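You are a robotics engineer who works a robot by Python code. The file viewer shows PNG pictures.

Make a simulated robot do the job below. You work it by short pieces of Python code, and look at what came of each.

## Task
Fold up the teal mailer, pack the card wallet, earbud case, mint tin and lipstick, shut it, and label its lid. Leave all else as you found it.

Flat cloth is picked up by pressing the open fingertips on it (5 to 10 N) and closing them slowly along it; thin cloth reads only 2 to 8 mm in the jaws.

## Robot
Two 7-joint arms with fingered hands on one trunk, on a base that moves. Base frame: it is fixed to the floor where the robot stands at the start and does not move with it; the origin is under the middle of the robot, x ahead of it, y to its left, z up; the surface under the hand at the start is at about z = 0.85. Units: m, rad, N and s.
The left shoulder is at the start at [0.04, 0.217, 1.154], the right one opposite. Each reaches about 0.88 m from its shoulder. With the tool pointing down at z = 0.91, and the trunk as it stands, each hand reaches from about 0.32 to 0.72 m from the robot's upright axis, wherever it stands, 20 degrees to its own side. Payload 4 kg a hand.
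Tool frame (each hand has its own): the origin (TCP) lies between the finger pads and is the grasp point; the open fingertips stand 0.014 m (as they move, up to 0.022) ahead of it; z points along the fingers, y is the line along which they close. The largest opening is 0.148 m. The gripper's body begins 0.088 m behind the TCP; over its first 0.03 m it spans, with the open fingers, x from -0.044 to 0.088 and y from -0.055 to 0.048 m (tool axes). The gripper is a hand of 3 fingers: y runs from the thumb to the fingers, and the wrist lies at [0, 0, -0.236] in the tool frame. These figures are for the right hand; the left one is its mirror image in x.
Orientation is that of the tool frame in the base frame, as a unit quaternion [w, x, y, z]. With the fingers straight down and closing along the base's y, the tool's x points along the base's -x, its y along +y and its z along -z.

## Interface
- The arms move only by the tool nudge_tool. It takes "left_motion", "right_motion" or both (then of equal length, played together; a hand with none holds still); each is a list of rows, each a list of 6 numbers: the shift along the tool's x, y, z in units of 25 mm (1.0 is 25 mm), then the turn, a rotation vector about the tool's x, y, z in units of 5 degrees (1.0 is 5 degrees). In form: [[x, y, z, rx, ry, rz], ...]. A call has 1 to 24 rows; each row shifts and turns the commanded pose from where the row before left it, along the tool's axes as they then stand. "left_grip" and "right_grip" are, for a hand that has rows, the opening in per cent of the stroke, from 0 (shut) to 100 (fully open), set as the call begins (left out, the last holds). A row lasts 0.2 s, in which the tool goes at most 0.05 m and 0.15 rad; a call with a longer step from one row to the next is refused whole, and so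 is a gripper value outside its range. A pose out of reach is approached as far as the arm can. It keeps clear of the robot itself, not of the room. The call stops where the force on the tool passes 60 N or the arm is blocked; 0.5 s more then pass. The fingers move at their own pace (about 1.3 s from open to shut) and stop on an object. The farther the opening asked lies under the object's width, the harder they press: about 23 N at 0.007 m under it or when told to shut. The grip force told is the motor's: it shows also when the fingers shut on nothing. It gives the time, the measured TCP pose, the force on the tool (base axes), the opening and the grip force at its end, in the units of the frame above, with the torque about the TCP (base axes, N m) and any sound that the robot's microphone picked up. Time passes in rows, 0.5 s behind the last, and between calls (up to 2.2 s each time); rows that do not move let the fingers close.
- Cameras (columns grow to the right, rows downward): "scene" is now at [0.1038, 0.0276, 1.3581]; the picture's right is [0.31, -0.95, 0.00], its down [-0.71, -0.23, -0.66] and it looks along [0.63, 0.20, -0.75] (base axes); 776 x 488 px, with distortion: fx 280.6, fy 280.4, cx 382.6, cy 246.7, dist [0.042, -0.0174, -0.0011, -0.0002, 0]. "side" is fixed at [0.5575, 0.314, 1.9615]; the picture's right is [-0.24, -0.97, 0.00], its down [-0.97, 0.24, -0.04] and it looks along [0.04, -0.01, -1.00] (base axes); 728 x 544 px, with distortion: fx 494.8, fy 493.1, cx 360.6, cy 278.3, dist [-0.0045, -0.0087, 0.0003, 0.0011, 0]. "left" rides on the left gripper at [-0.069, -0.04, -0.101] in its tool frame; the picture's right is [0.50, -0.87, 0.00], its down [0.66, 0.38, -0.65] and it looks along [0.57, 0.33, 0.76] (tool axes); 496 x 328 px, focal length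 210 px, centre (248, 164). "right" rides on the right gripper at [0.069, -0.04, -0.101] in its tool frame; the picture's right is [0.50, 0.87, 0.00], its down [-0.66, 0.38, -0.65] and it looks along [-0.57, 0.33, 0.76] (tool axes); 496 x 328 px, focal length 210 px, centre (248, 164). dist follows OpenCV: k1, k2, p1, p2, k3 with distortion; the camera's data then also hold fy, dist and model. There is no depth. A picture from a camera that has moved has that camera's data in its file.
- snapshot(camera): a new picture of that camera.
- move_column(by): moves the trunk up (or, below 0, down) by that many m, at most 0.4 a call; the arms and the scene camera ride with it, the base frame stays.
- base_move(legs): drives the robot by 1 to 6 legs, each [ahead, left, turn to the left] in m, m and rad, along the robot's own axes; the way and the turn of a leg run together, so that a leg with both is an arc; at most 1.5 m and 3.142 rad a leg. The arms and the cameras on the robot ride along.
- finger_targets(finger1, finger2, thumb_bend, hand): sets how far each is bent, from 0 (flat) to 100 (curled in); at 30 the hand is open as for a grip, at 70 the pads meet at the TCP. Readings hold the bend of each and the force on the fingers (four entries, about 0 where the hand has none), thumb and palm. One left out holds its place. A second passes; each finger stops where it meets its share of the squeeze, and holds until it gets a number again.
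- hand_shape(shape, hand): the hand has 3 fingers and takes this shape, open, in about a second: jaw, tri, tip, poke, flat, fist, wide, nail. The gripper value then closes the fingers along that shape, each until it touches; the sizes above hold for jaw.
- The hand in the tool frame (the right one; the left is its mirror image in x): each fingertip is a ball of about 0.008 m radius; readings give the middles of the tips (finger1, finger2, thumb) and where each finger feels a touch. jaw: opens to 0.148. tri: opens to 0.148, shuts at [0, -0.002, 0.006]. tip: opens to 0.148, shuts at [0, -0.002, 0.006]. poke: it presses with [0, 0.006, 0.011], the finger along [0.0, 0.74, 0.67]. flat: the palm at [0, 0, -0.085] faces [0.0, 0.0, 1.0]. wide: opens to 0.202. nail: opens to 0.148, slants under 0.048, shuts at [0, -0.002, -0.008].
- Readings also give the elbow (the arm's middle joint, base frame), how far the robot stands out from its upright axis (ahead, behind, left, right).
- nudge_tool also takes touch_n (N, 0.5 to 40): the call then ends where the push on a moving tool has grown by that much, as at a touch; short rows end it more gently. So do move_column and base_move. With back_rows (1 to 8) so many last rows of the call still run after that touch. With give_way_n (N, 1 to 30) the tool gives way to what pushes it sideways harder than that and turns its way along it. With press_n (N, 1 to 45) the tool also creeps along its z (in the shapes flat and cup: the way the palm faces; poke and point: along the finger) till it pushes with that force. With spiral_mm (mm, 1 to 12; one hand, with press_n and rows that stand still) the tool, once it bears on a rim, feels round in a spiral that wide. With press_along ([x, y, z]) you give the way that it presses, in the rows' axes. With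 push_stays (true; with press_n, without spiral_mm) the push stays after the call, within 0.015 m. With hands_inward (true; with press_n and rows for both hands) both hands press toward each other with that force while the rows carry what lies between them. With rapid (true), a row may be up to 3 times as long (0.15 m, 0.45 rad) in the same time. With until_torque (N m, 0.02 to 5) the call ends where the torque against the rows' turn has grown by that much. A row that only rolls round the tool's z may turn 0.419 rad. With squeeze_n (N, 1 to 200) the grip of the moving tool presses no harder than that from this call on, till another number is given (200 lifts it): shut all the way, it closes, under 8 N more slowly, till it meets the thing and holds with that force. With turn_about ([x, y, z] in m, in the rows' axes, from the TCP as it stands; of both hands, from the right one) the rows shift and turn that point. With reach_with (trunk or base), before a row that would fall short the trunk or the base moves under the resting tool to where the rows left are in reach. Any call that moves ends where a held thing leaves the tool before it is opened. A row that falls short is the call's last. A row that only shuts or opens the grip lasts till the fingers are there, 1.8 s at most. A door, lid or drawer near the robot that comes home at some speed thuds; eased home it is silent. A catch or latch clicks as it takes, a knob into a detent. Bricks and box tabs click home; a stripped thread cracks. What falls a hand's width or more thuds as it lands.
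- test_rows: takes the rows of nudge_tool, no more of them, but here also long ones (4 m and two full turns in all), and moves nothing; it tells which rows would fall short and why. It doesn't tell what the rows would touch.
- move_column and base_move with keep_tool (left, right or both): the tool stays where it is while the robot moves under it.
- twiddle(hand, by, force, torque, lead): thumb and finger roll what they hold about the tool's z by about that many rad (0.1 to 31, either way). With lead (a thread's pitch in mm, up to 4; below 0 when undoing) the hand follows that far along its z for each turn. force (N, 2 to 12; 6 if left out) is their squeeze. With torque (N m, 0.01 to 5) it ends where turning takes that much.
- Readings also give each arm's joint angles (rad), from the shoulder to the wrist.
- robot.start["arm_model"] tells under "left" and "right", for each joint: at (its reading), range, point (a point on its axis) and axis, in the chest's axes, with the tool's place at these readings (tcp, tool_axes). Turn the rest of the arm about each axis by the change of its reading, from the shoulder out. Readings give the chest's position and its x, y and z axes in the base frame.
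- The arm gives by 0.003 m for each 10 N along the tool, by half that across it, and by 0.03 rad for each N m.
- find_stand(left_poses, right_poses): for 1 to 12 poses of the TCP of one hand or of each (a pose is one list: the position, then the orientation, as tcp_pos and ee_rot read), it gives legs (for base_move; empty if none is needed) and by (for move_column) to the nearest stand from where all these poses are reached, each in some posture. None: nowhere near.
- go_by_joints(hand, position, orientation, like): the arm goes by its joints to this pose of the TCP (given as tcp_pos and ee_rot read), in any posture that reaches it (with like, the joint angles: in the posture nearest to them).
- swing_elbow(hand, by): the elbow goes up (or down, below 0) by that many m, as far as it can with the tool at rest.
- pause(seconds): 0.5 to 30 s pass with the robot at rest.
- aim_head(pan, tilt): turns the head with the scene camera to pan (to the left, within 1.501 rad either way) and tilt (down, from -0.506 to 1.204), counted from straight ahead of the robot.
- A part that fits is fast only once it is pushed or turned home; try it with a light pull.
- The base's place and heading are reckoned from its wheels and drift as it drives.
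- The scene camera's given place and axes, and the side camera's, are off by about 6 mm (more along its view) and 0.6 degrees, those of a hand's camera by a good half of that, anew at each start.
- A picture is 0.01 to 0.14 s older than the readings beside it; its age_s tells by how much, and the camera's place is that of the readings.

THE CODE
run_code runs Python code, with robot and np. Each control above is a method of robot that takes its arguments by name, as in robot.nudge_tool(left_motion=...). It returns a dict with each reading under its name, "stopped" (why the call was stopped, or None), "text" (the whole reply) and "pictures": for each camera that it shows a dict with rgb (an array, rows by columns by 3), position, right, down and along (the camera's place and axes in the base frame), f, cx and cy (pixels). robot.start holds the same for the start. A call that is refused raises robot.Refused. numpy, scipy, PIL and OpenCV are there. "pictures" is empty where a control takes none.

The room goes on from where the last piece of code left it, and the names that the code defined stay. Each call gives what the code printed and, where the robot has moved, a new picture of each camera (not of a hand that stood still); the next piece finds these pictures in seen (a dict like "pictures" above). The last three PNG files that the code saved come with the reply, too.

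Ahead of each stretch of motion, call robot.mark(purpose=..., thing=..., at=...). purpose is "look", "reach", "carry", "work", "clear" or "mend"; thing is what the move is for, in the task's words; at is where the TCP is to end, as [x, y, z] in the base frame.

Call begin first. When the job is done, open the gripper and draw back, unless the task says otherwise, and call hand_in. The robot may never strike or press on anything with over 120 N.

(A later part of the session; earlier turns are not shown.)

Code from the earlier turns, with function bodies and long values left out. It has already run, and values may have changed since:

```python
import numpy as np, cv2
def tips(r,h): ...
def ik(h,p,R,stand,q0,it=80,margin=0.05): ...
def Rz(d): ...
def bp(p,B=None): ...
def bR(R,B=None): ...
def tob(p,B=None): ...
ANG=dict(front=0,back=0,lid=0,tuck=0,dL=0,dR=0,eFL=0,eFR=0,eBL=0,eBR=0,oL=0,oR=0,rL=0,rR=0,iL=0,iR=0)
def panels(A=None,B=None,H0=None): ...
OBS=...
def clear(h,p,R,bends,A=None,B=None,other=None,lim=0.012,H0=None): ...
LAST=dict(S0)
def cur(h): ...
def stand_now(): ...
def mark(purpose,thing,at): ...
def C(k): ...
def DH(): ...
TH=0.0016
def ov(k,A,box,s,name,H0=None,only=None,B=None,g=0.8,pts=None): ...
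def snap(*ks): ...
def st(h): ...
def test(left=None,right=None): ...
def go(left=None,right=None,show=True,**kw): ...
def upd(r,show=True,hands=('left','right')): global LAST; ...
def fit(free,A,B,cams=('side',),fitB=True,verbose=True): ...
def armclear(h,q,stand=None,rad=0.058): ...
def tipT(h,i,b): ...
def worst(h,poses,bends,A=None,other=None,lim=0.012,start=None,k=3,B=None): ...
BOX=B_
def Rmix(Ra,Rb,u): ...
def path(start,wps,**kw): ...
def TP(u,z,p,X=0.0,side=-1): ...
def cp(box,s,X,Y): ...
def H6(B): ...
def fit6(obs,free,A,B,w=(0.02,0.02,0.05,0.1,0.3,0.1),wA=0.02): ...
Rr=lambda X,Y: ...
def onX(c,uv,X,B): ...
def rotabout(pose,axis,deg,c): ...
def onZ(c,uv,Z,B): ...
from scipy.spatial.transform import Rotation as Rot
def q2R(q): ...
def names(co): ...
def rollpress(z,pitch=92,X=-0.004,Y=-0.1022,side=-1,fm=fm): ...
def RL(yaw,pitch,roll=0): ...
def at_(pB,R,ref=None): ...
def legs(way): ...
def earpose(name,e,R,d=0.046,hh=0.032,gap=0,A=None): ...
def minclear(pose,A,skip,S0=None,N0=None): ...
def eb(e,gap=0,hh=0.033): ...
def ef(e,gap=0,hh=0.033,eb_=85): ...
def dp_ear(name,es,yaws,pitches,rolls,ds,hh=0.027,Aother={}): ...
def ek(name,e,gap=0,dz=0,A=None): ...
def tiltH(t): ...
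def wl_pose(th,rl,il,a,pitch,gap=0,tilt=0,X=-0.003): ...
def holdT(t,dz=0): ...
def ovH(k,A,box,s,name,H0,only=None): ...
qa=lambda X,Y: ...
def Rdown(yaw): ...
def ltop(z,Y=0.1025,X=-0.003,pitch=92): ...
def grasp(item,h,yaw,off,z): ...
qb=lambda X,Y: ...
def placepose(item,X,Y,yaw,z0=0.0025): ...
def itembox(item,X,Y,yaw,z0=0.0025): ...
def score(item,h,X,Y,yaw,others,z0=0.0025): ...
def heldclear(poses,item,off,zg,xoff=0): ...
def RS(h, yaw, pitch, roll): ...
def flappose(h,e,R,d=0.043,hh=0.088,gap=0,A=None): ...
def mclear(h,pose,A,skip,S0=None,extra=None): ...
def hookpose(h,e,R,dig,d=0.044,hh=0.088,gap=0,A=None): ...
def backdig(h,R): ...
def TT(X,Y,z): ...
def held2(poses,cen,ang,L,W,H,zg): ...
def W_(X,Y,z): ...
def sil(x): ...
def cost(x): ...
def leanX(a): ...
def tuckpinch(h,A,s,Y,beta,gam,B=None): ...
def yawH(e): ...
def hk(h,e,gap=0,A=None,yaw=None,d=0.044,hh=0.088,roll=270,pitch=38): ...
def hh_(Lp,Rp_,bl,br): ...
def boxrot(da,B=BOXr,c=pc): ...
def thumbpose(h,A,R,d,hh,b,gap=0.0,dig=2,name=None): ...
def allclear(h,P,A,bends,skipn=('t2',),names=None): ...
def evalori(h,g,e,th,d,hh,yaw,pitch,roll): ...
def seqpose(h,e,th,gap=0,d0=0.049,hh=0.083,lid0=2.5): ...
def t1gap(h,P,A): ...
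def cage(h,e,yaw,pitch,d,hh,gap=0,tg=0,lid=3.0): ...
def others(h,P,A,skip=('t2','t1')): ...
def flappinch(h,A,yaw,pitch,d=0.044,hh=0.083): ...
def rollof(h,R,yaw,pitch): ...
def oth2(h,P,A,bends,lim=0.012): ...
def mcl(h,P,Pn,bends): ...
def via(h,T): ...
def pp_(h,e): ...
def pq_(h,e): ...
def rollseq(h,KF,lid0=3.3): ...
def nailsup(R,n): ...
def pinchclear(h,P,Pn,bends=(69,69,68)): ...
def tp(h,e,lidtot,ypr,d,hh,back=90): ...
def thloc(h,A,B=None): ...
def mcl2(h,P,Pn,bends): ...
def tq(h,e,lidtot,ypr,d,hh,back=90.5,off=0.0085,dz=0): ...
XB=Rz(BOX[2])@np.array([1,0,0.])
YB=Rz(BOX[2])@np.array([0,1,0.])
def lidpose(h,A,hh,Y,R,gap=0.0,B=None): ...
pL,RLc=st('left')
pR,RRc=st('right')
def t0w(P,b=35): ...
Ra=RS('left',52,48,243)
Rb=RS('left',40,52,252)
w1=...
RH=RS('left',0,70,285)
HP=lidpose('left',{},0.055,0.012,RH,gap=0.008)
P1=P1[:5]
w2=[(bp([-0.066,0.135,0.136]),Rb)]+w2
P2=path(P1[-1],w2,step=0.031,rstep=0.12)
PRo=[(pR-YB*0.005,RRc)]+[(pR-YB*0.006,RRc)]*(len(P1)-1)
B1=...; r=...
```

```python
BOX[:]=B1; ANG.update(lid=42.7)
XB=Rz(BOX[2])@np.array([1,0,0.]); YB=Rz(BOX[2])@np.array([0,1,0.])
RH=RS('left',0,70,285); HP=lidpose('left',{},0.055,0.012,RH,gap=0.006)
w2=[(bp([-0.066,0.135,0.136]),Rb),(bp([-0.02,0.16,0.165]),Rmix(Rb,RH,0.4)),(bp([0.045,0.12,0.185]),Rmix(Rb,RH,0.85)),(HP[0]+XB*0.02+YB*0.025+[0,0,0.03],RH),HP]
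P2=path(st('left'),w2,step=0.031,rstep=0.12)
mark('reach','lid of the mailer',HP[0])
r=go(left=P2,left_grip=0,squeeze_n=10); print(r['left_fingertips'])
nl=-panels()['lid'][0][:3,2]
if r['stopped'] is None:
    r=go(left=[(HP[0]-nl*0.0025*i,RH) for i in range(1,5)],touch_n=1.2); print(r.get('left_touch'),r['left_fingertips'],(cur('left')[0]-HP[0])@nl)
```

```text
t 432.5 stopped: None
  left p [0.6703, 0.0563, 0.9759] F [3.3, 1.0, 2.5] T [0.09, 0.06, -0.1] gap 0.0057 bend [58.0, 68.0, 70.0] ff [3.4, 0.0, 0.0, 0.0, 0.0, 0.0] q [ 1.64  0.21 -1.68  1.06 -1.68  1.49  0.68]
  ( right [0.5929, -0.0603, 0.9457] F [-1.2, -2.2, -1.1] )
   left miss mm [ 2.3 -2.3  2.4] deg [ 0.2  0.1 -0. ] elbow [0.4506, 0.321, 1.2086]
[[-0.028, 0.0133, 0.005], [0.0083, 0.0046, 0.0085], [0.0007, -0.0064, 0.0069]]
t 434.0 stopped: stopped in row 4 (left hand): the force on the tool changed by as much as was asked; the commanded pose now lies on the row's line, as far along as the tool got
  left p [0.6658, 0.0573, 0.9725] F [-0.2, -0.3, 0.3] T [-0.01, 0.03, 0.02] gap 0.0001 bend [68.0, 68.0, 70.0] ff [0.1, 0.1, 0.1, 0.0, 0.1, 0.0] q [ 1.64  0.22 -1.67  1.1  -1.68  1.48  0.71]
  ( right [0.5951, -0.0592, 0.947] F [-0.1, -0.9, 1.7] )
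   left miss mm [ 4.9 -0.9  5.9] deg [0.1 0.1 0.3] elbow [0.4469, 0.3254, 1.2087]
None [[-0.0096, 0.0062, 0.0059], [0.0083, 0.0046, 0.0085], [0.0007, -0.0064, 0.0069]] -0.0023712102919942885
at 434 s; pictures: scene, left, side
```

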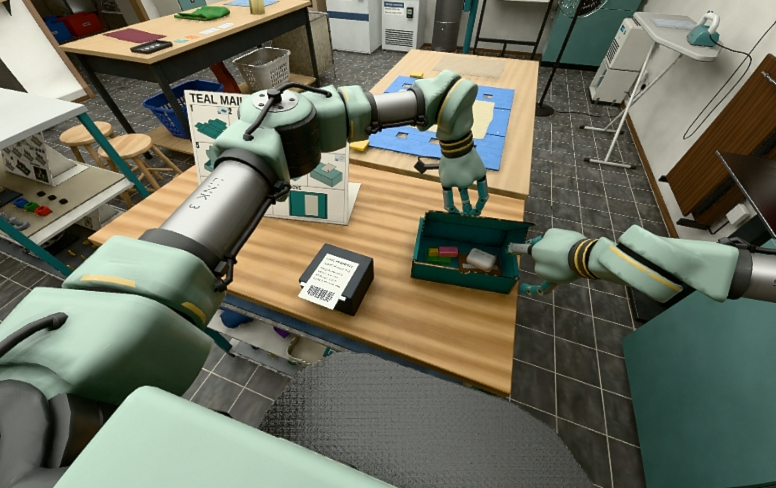

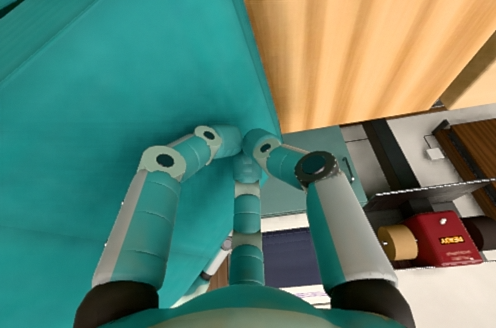

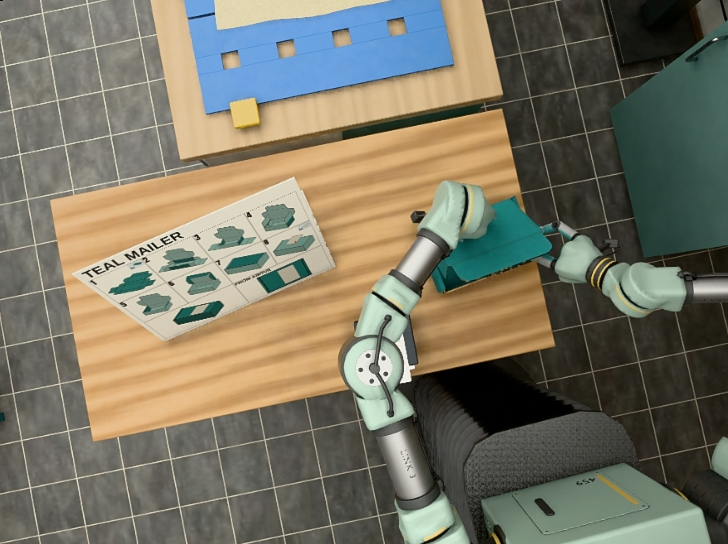

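```python
snap('right')
A1,B1=fit(['lid'],{**ANG,'lid':46},BOX,cams=('side','scene'))
ov('side',A1,(390,160,580,320),5,'a.png',B=B1,only=['lid','tuck','dR','rR','rL','front'])
ov('scene',A1,(400,170,580,310),5,'b.png',B=B1,only=['lid','tuck','dL','dR','rR','rL','front'])
ov('right',A1,(100,0,460,280),2.8,'c.png',B=B1,only=['lid','tuck','dR','rR','front'])
M_,_=panels(A1,B1)['lid']; print([np.round(M_[:3,:3].T@(t-M_[:3,3]),4) for t in tips(LAST,'left')],thloc('right',A1,B1),LAST['right_finger forces'])
```

```text
box [0.6179 0.0431 6.0063] {'front': 84.0, 'back': 91.5, 'lid': 42.4, 'tuck': 0.0, 'dL': 89.0, 'dR': 89.0, 'eFL': 90.0, 'eFR': 90.0, 'eBL': 90.0, 'eBR': 90.0, 'oL': 90.0, 'oR': 90.0, 'rL': 90.0, 'rR': 90.0, 'iL': 90.0, 'iR': 90.0}
[array([ 0.0522,  0.0147, -0.0143]), array([ 0.0508, -0.0023, -0.0206]), array([ 0.0431,  0.0075, -0.0257])] [ 0.0393  0.0806 -0.0087] [0.0, 3.4, 0.0, 0.1, 3.8, 0.0]
at 434 s; pictures: a.png, b.png, c.png
```

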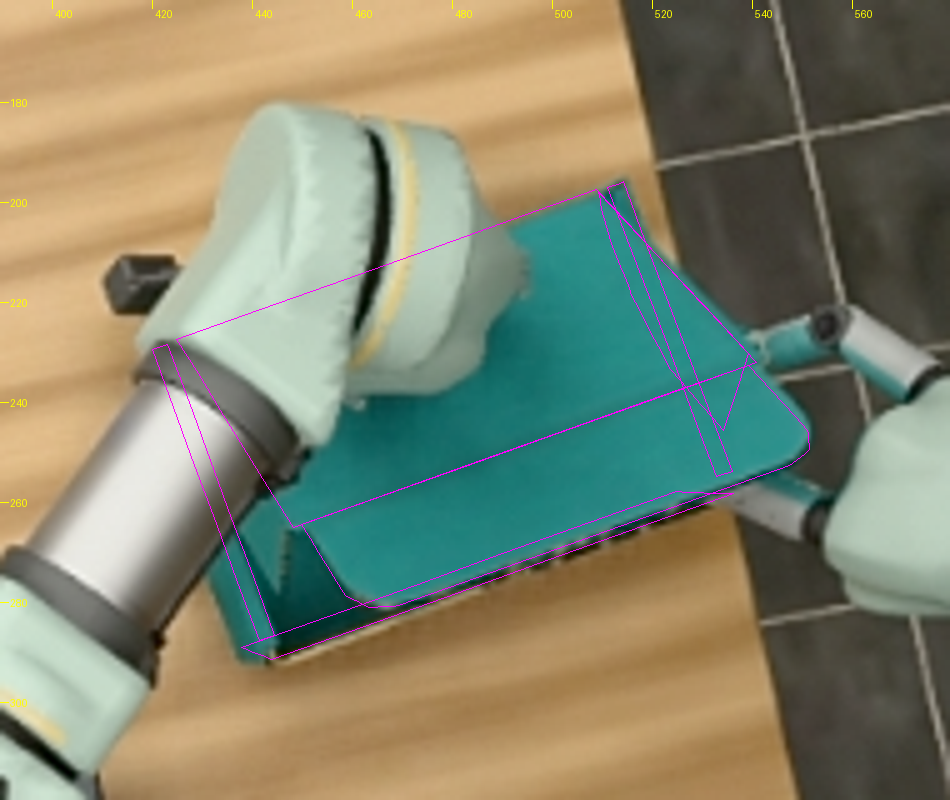

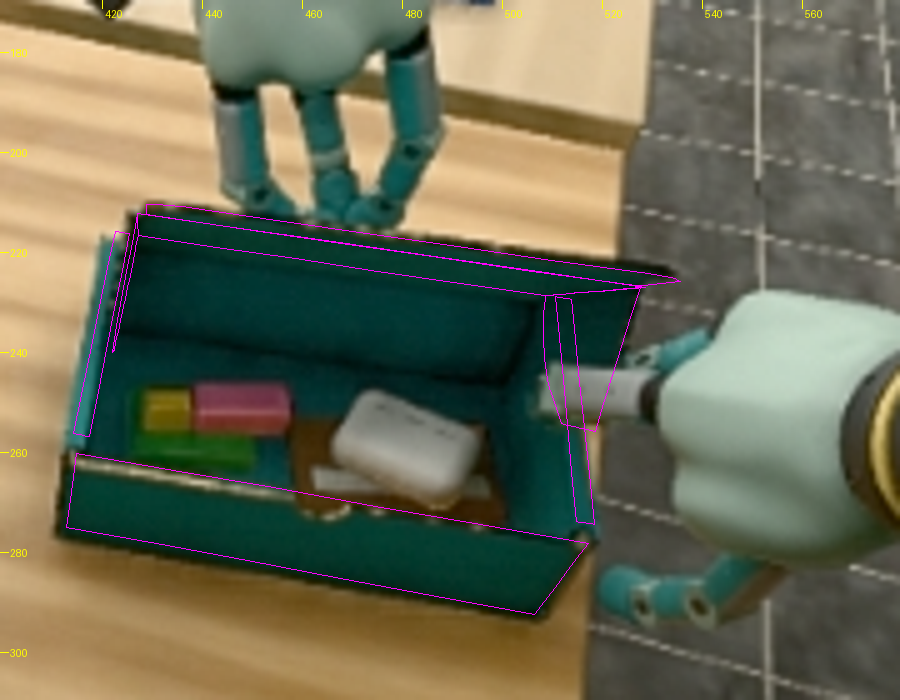

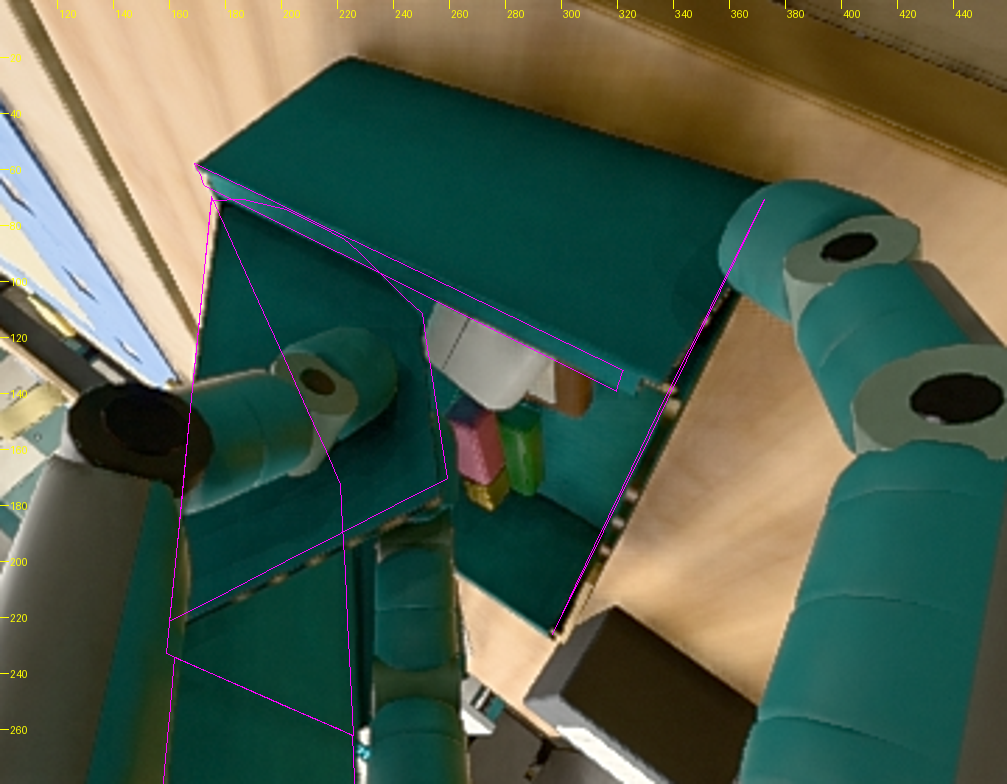

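```python
BOX[:]=B1; ANG.update(lid=42.5)
XB=Rz(BOX[2])@np.array([1,0,0.]); YB=Rz(BOX[2])@np.array([0,1,0.])
pR,RRc=st('right'); pL,RLc=st('left')
A46={'lid':45.0}
PK=[(0,12),(3,21),(8,27),(15,24),(25,16),(37,7),(50,-1),(62,-8)]
for gam in(20,32):
    q=np.array(LAST['right_joint angles']); print('gam',gam)
    for t,beta in PK:
        A={**A46,'tuck':t}; P=tuckpinch('right',A,0.040,0.005,beta,gam); q,er=ik('right',*P,stand_now(),q,it=300)
        print('  ',t,np.round(tob(P[0])[0],3),np.round(P[0]-0.236*P[1][:,2],3),round(er*1000),np.round(q,2),armclear('right',q)[0],armclear('right',q)[1]['table'],{k:v for k,v in clear('right',*P,[69,69,68],A,lim=0.01).items() if 'tuck' not in k})
```

```text
gam 20
   0 [-0.066  0.003  0.186] [ 0.373 -0.061  1.153] 53 [ 1.7   0.66 -1.72  2.33 -2.81  1.38  1.25] [ 0.399 -0.363  1.224] 285 {}
   3 [-0.067  0.003  0.183] [ 0.352 -0.063  1.108] 86 [ 0.77  0.71 -0.76  2.32 -2.81  1.29  0.44] [ 0.316 -0.383  0.995] 217 {}
   8 [-0.069  0.003  0.18 ] [ 0.339 -0.064  1.063] 58 [ 0.   -0.35  0.02  2.31 -2.81  1.18 -1.04] [ 0.124 -0.038  0.844] 55 {}
   15 [-0.071  0.003  0.175] [ 0.335 -0.065  1.043] 43 [-0.02 -0.35 -0.01  2.31 -2.81  1.12 -1.05] [ 0.115 -0.037  0.844] 57 {}
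   25 [-0.074  0.003  0.168] [ 0.332 -0.065  1.029] 34 [-0.05 -0.35 -0.03  2.31 -2.81  1.07 -1.05] [ 0.107 -0.037  0.844] 58 {}
   37 [-0.076  0.003  0.16 ] [ 0.33  -0.065  1.009] 21 [-0.07 -0.35 -0.06  2.3  -2.81  1.01 -1.05] [ 0.098 -0.036  0.844] 57 {}
   50 [-0.076  0.003  0.15 ] [ 0.331 -0.065  0.98 ] 2 [-0.1  -0.35 -0.1   2.28 -2.81  0.9  -1.05] [ 0.089 -0.035  0.844] 55 {}
   62 [-0.073  0.003  0.142] [ 0.336 -0.065  0.952] 0 [-0.12 -0.29 -0.13  2.21 -2.61  0.71 -1.12] [ 0.082 -0.057  0.837] 35 {}
gam 32
   0 [-0.065  0.002  0.186] [ 0.396 -0.104  1.142] 17 [ 1.13  0.73 -1.17  2.31 -2.81  1.21  0.83] [ 0.365 -0.384  1.075] 238 {}
   3 [-0.066  0.002  0.183] [ 0.377 -0.106  1.101] 43 [ 0.56  0.62 -0.64  2.33 -2.81  1.13  0.31] [ 0.281 -0.358  0.939] 173 {}
   8 [-0.068  0.002  0.179] [ 0.366 -0.107  1.06 ] 31 [ 0.19  0.14 -0.25  2.33 -2.81  1.17 -0.44] [ 0.191 -0.206  0.836] 73 {}
   15 [-0.071  0.002  0.175] [ 0.362 -0.108  1.042] 20 [ 0.12  0.02 -0.19  2.33 -2.81  1.15 -0.61] [ 0.169 -0.165  0.828] 59 {}
   25 [-0.074  0.002  0.168] [ 0.359 -0.108  1.028] 10 [ 0.09 -0.15 -0.07  2.32 -2.81  1.26 -0.88] [ 0.156 -0.107  0.83 ] 51 {}
   37 [-0.075  0.002  0.16 ] [ 0.357 -0.108  1.009] 0 [ 0.05 -0.17 -0.08  2.32 -2.81  1.2  -0.91] [ 0.143 -0.1    0.83 ] 51 {}
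   50 [-0.075  0.002  0.15 ] [ 0.358 -0.108  0.982] 0 [ 0.01 -0.15 -0.08  2.26 -2.63  1.03 -1.02] [ 0.126 -0.106  0.827] 41 {}
   62 [-0.073  0.002  0.142] [ 0.363 -0.108  0.956] 0 [-0.02 -0.12 -0.1   2.18 -2.43  0.86 -1.15] [ 0.117 -0.118  0.824] 27 {}
at 434 s; pictures: scene, side
```

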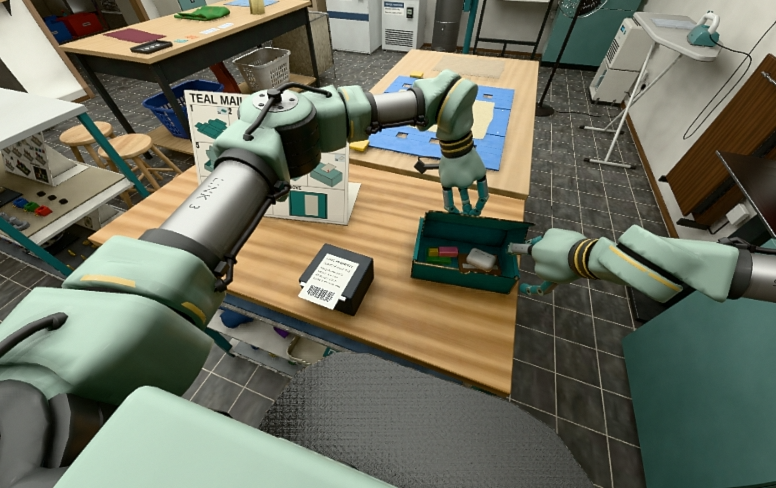

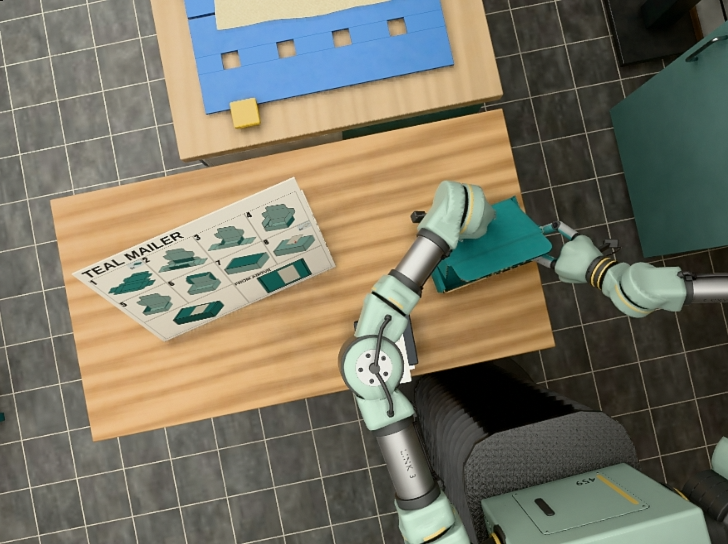

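```python
def tpin(A,s,Y,tilt,gam,twist=0,B=None):
    M,_=panels(A,B)['tuck']; ex,ey,ez=M[:3,0],M[:3,1],M[:3,2]
    R=np.c_[np.cross(ez,-ex),ez,-ex]
    R=Rot.from_rotvec(-ez*np.radians(gam)).as_matrix()@R
    xa=R[:,0]*np.sign(R[:,0]@ey); R=Rot.from_rotvec(-xa*np.radians(tilt)).as_matrix()@R
    za=R[:,2]*np.sign(R[:,2]@ey); R=Rot.from_rotvec(-za*np.radians(twist)).as_matrix()@R
    c=M[:3,3]+ex*s+ey*Y
    return (c-R@np.array([0,-0.003,0.005]),R)
def ypr(h,R):
    z=Rz(BOX[2]).T@R[:,2]; sg=1 if h=='right' else -1; pitch=-np.degrees(np.arcsin(z[2])); yaw=np.degrees(np.arctan2(z[0],sg*z[1]))
    return round(yaw),round(pitch),round(rollof(h,R,yaw,pitch))
PK=[(0,10),(3,20),(8,27),(15,24),(25,16),(37,7),(50,-3),(62,-12)]
for gam,Y in((40,-0.04),(48,-0.04),(56,-0.04),(48,-0.01)):
    q=np.array(LAST['right_joint angles']); print('gam',gam,Y)
    for t,beta in PK[::2]+PK[-1:]:
        A={**A46,'tuck':t}; P=tpin(A,0.040,Y,beta,gam); q,er=ik('right',*P,stand_now(),q,it=300)
        print('  ',t,ypr('right',P[1]),np.round(P[0]-0.236*P[1][:,2],3),round(er*1000),np.round(q,2),armclear('right',q)[0],armclear('right',q)[1]['table'],{k:v for k,v in clear('right',*P,[69,69,68],A,lim=0.008).items() if k[0]!='t'})
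```

```text
gam 40 -0.04
   0 (46, 23, 209) [ 0.417 -0.171  1.129] 0 [ 1.35  0.93 -1.52  2.29 -2.79  0.73  1.27] [ 0.333 -0.437  1.136] 233 {'f2-tuck': 1, 'f0-tuck': 2, 'f1-tuck': 2}
   8 (55, 2, 202) [ 0.377 -0.16   1.036] 0 [ 0.25  0.43 -0.37  2.32 -2.81  0.89  0.23] [ 0.207 -0.305  0.868] 123 {'f2-tuck': -3, 'f0-tuck': 3, 'f1-tuck': 3}
   25 (52, -2, 192) [ 0.381 -0.171  1.012] 0 [ 0.23  0.52 -0.43  2.27 -2.67  0.64  0.09] [ 0.197 -0.334  0.879] 122 {'f2-tuck': 0, 'f0-tuck': 3, 'f1-tuck': 3}
   50 (50, -2, 176) [ 0.385 -0.177  0.993] 0 [ 0.25  0.62 -0.53  2.21 -2.66  0.47 -0.07] [ 0.199 -0.361  0.896] 112 {'f0-tuck': 1, 'f1-tuck': 1, 'f2-tuck': 3}
   62 (51, -2, 168) [ 0.384 -0.175  0.984] 0 [ 0.25  0.62 -0.56  2.2  -2.73  0.43 -0.13] [ 0.197 -0.361  0.895] 102 {'f0-tuck': 0, 'f1-tuck': 0, 'f2-tuck': 3}
gam 48 -0.04
   0 (39, 19, 213) [ 0.436 -0.193  1.113] 0 [ 1.47  0.97 -1.72  2.21 -2.79  0.38  1.48] [ 0.327 -0.446  1.159] 225 {'f2-tuck': 1, 'f0-tuck': 2, 'f1-tuck': 2}
   8 (49, -1, 206) [ 0.396 -0.18   1.024] 0 [ 0.41  0.72 -0.66  2.24 -2.8   0.47  0.73] [ 0.234 -0.389  0.933] 139 {'f2-tuck': -4, 'f0-tuck': 3, 'f1-tuck': 3}
   25 (44, -3, 194) [ 0.405 -0.192  1.005] 0 [ 0.46  0.8  -0.78  2.17 -2.76  0.25  0.63] [ 0.236 -0.409  0.955] 129 {'f2-tuck': 0, 'f0-tuck': 3, 'f1-tuck': 3}
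   50 (42, -1, 175) [ 0.411 -0.199  0.996] 0 [ 0.53  0.85 -0.9   2.13 -2.81  0.16  0.45] [ 0.244 -0.422  0.975] 126 {'f0-tuck': 1, 'f1-tuck': 1, 'f2-tuck': 3}
   62 (43, -1, 166) [ 0.408 -0.196  0.991] 0 [ 0.5   0.83 -0.87  2.13 -2.81  0.2   0.25] [ 0.24  -0.417  0.966] 120 {'f0-tuck': 0, 'f1-tuck': 0, 'f2-tuck': 3}
gam 56 -0.04
   0 (32, 15, 216) [ 0.457 -0.211  1.095] 0 [ 1.48  0.98 -1.78  2.11 -2.74  0.08  1.59] [ 0.324 -0.448  1.16 ] 216 {'f2-tuck': 1, 'f0-tuck': 2, 'f1-tuck': 2}
   8 (42, -5, 209) [ 0.417 -0.196  1.01 ] 0 [ 0.55  0.83 -0.86  2.14 -2.81  0.16  1.05] [ 0.251 -0.417  0.973] 136 {'f2-tuck': -4, 'f0-tuck': 3, 'f1-tuck': 3}
   25 (37, -5, 195) [ 0.431 -0.209  0.997] 0 [ 0.65  0.89 -1.01  2.06 -2.81 -0.05  0.97] [ 0.26  -0.43   0.998] 133 {'f2-tuck': 0, 'f0-tuck': 3, 'f1-tuck': 3}
   50 (34, -1, 175) [ 0.439 -0.217  0.999] 0 [ 0.78  0.94 -1.18  2.03 -2.81 -0.09  0.68] [ 0.274 -0.44   1.026] 139 {'f0-tuck': 1, 'f1-tuck': 1, 'f2-tuck': 3}
   62 (36, 1, 165) [ 0.435 -0.213  0.999] 0 [ 0.77  0.93 -1.18  2.05 -2.81 -0.02  0.46] [ 0.273 -0.439  1.024] 137 {'f0-tuck': 0, 'f1-tuck': 0, 'f2-tuck': 3}
gam 48 -0.01
   0 (39, 19, 213) [ 0.433 -0.163  1.113] 0 [ 1.34  0.89 -1.55  2.22 -2.76  0.53  1.34] [ 0.343 -0.427  1.13 ] 215 {'f2-tuck': 1, 'f0-tuck': 2, 'f1-tuck': 2}
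   8 (49, -1, 206) [ 0.393 -0.15   1.024] 0 [ 0.38  0.57 -0.61  2.25 -2.8   0.61  0.56] [ 0.235 -0.346  0.902] 124 {'f2-tuck': -4, 'f0-tuck': 3, 'f1-tuck': 3}
   25 (44, -3, 194) [ 0.401 -0.162  1.005] 0 [ 0.42  0.67 -0.72  2.19 -2.71  0.37  0.44] [ 0.239 -0.375  0.924] 114 {'f2-tuck': 0, 'f0-tuck': 3, 'f1-tuck': 3}
   50 (42, -1, 175) [ 0.408 -0.169  0.996] 0 [ 0.5   0.75 -0.86  2.15 -2.77  0.28  0.28] [ 0.25  -0.394  0.948] 109 {'f0-tuck': 1, 'f1-tuck': 1, 'f2-tuck': 3}
   62 (43, -1, 166) [ 0.405 -0.166  0.991] 0 [ 0.48  0.73 -0.84  2.14 -2.81  0.31  0.13] [ 0.246 -0.39   0.941] 104 {'f0-tuck': -1, 'f1-tuck': 0, 'f2-tuck': 3}
at 434 s; pictures: none, as the robot has not moved
```

```python
snap('scene','side','left','right')
from PIL import Image
Image.fromarray(C('scene')['rgb']).resize((1552,976),Image.LANCZOS).save('a.png')
Image.fromarray(C('side')['rgb']).resize((1456,1088),Image.LANCZOS).save('b.png')
Image.fromarray(np.hstack([C('left')['rgb'],C('right')['rgb']])).resize((1984,656),Image.LANCZOS).save('c.png')
```

```text
at 434 s; pictures: a.png, b.png, c.png
```

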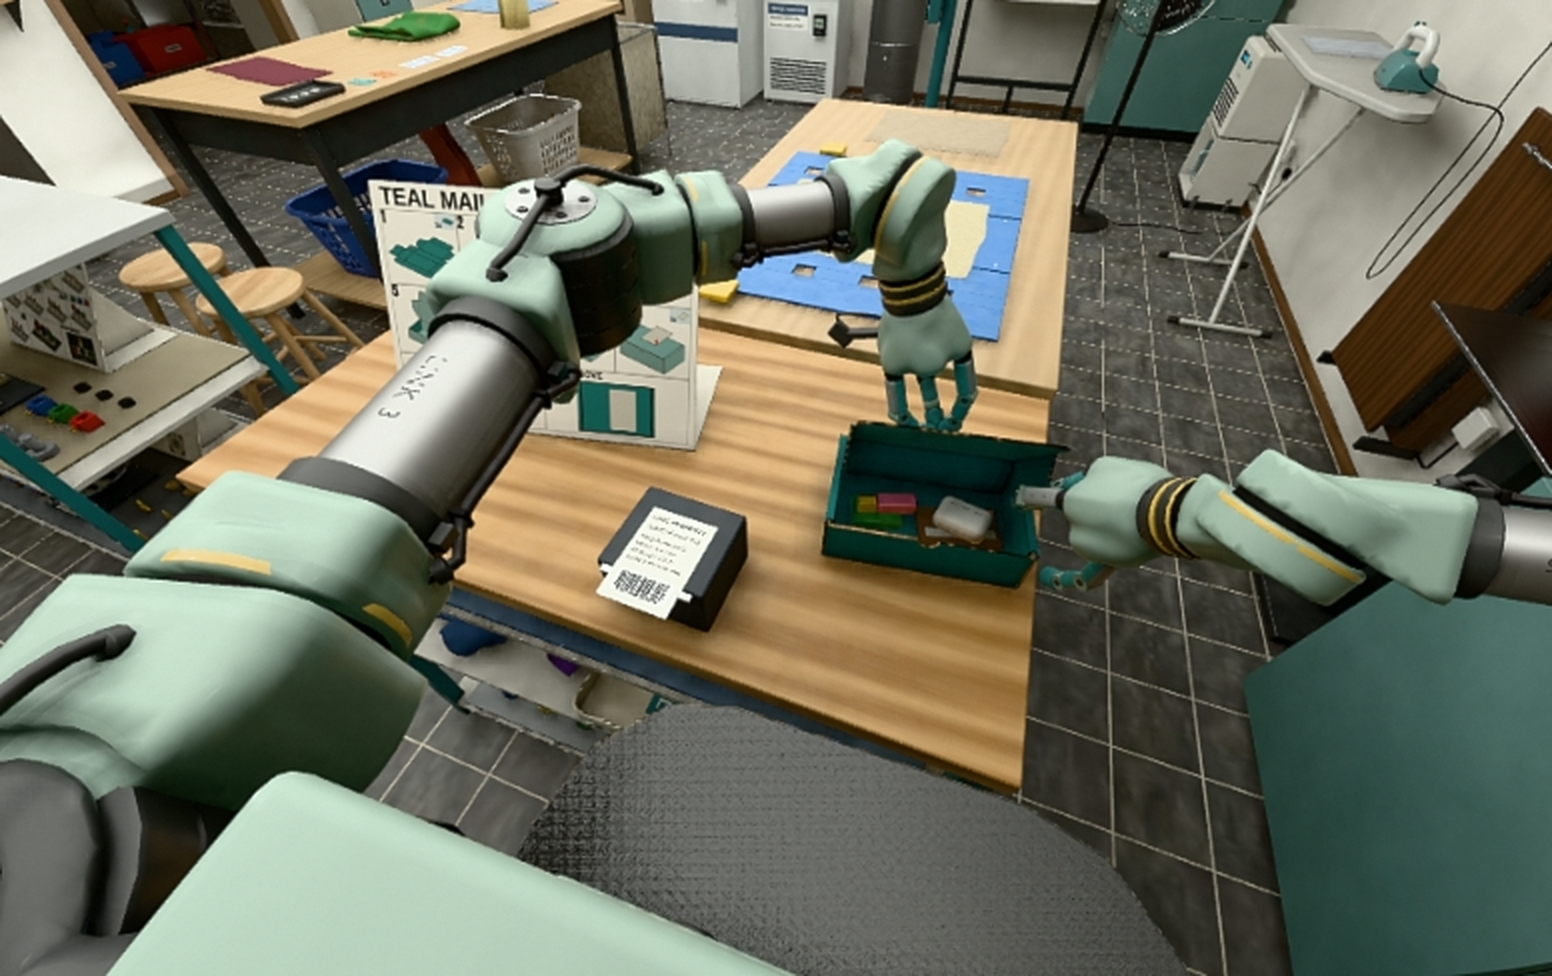

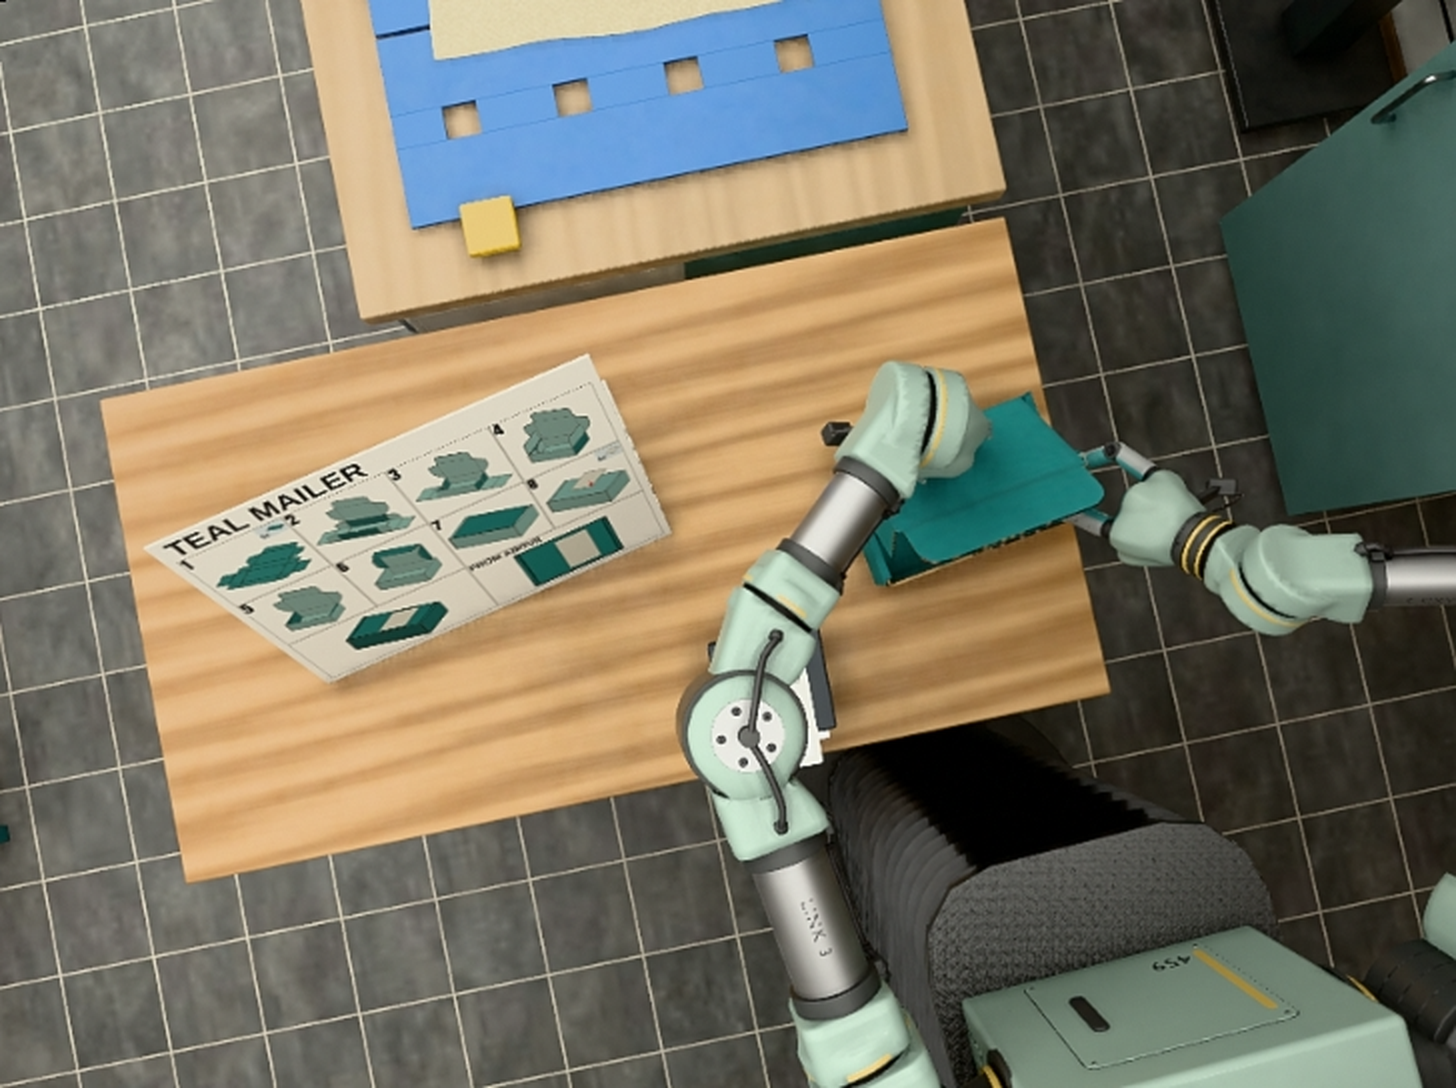

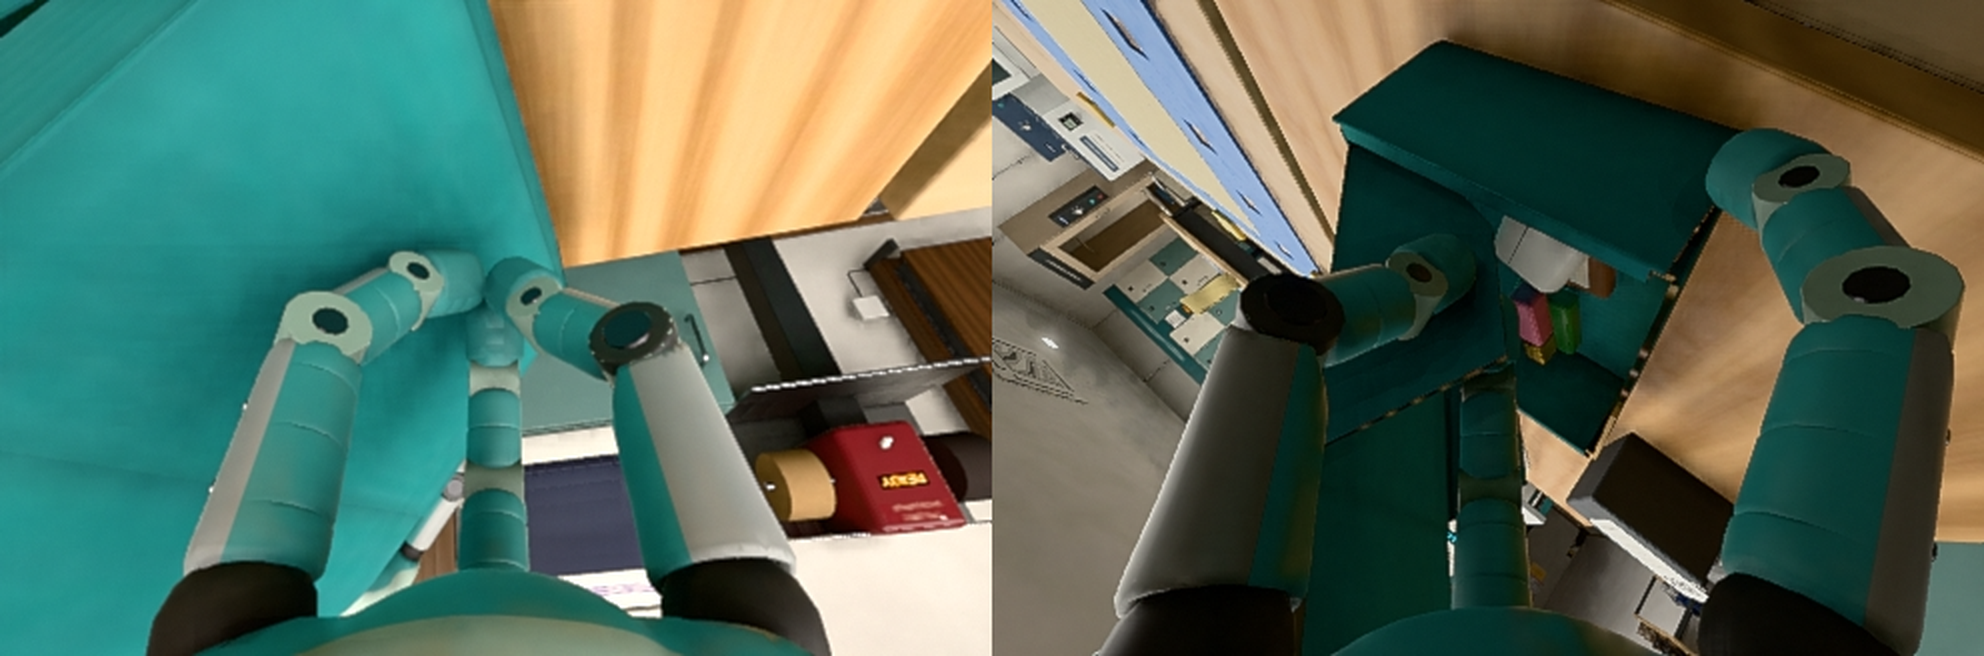

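```python
XB=bR(np.eye(3))[:,0]; YB=bR(np.eye(3))[:,1]; print(XB,YB)
print(LAST['left_contact_force'],LAST['right_contact_force'],LAST['left_bend'],LAST['right_bend'])
print(clear('left',*cur('left'),LAST['left_bend'],lim=0.02))
print(clear('right',*cur('right'),LAST['right_bend'],lim=0.02))
ov('scene',{},(390,170,570,320),7,'a.png')
ov('right',{},(0,0,496,328),3,'b.png',g=0.6)
ov('left',{},(0,0,496,328),3,'c.png')
print(LAST['text'])
```

```text
[0.9945 0.1046 0.    ] [-0.1046  0.9945  0.    ]
[-0.2, -0.3, 0.3] [-0.1, -0.9, 1.7] [68.0, 68.0, 70.0] [35.0, 70.0, 67.0]
{'f0-lid': 6, 't0-lid': 6, 't1-lid': 13, 'f1-lid': 18, 't2-lid': 18}
{'t1-dR': -4, 't2-dR': -1, 'f1-dR': 0, 'f2-dR': 3, 't0-oR': 10, 't0-front': 12, 't0-eFR': 12, 'f0-oR': 14, 'f0-front': 15, 'f0-eFR': 15, 'palm-tuck': 17, 't0-iR': 18, 't1-rR': 20, 't1-iR': 20}
t: 434.0
left_tcp_pos: [0.6658, 0.0573, 0.9725]
left_ee_rot: [0.134, 0.8, -0.575, 0.109]
left_contact_force: [-0.2, -0.3, 0.3]
left_wrist_torque: [-0.01, 0.03, 0.02]
left_finger_gap: 0.0001
left_finger_force: 0.1
left_shape: jaw
left_bend: [68.0, 68.0, 70.0]
left_finger forces: [0.1, 0.1, 0.1, 0.0, 0.1, 0.0]
left_fingertips: [[-0.0096, 0.0062, 0.0059], [0.0083, 0.0046, 0.0085], [0.0007, -0.0064, 0.0069]]
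left_joint angles: [1.635, 0.22, -1.674, 1.096, -1.681, 1.478, 0.707]
left_elbow: [0.4469, 0.3254, 1.2087]
right_tcp_pos: [0.5951, -0.0592, 0.947]
right_ee_rot: [0.37, -0.517, 0.772, 0.009]
right_contact_force: [-0.1, -0.9, 1.7]
right_wrist_torque: [0.03, 0.0, -0.06]
right_finger_gap: 0.0657
right_finger_force: 3.7
right_shape: fingers
right_bend: [35.0, 70.0, 67.0]
right_finger forces: [0.0, 3.4, 0.0, 0.1, 3.8, 0.0]
right_fingertips: [[0.0626, 0.0358, 0.0067], [-0.0073, 0.0033, 0.005], [-0.0005, -0.0153, 0.0073]]
right_touch: [-, [-0.003, -0.0001, 0.0034], [-0.004, -0.0107, 0.0091]]
right_joint angles: [1.724, 0.803, -2.016, 2.154, -2.644, 0.901, 1.934]
right_elbow: [0.3711, -0.402, 1.2173]
left joints allow a turn about the tool's z of: [3.665, -2.269]
trunk travel left (down, up): [-0.358, 0.148]
robot x, y, heading: [0.0507, 0.0536, 0.011]
stands out: [0.665, 0.276, 0.338, 0.536]
chest position: [0.058, 0.0532, 1.1863]
chest axes: [[0.9999, 0.0163, -0.0049], [-0.0163, 0.9999, 0.0011], [0.0049, -0.001, 1.0]]
head pan, tilt: [0.314, 0.841]
stopped in row 4 (left hand): the force on the tool changed by as much as was asked; the commanded pose now lies on the row's line, as far along as the tool got
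at 434 s; pictures: a.png, b.png, c.png
```

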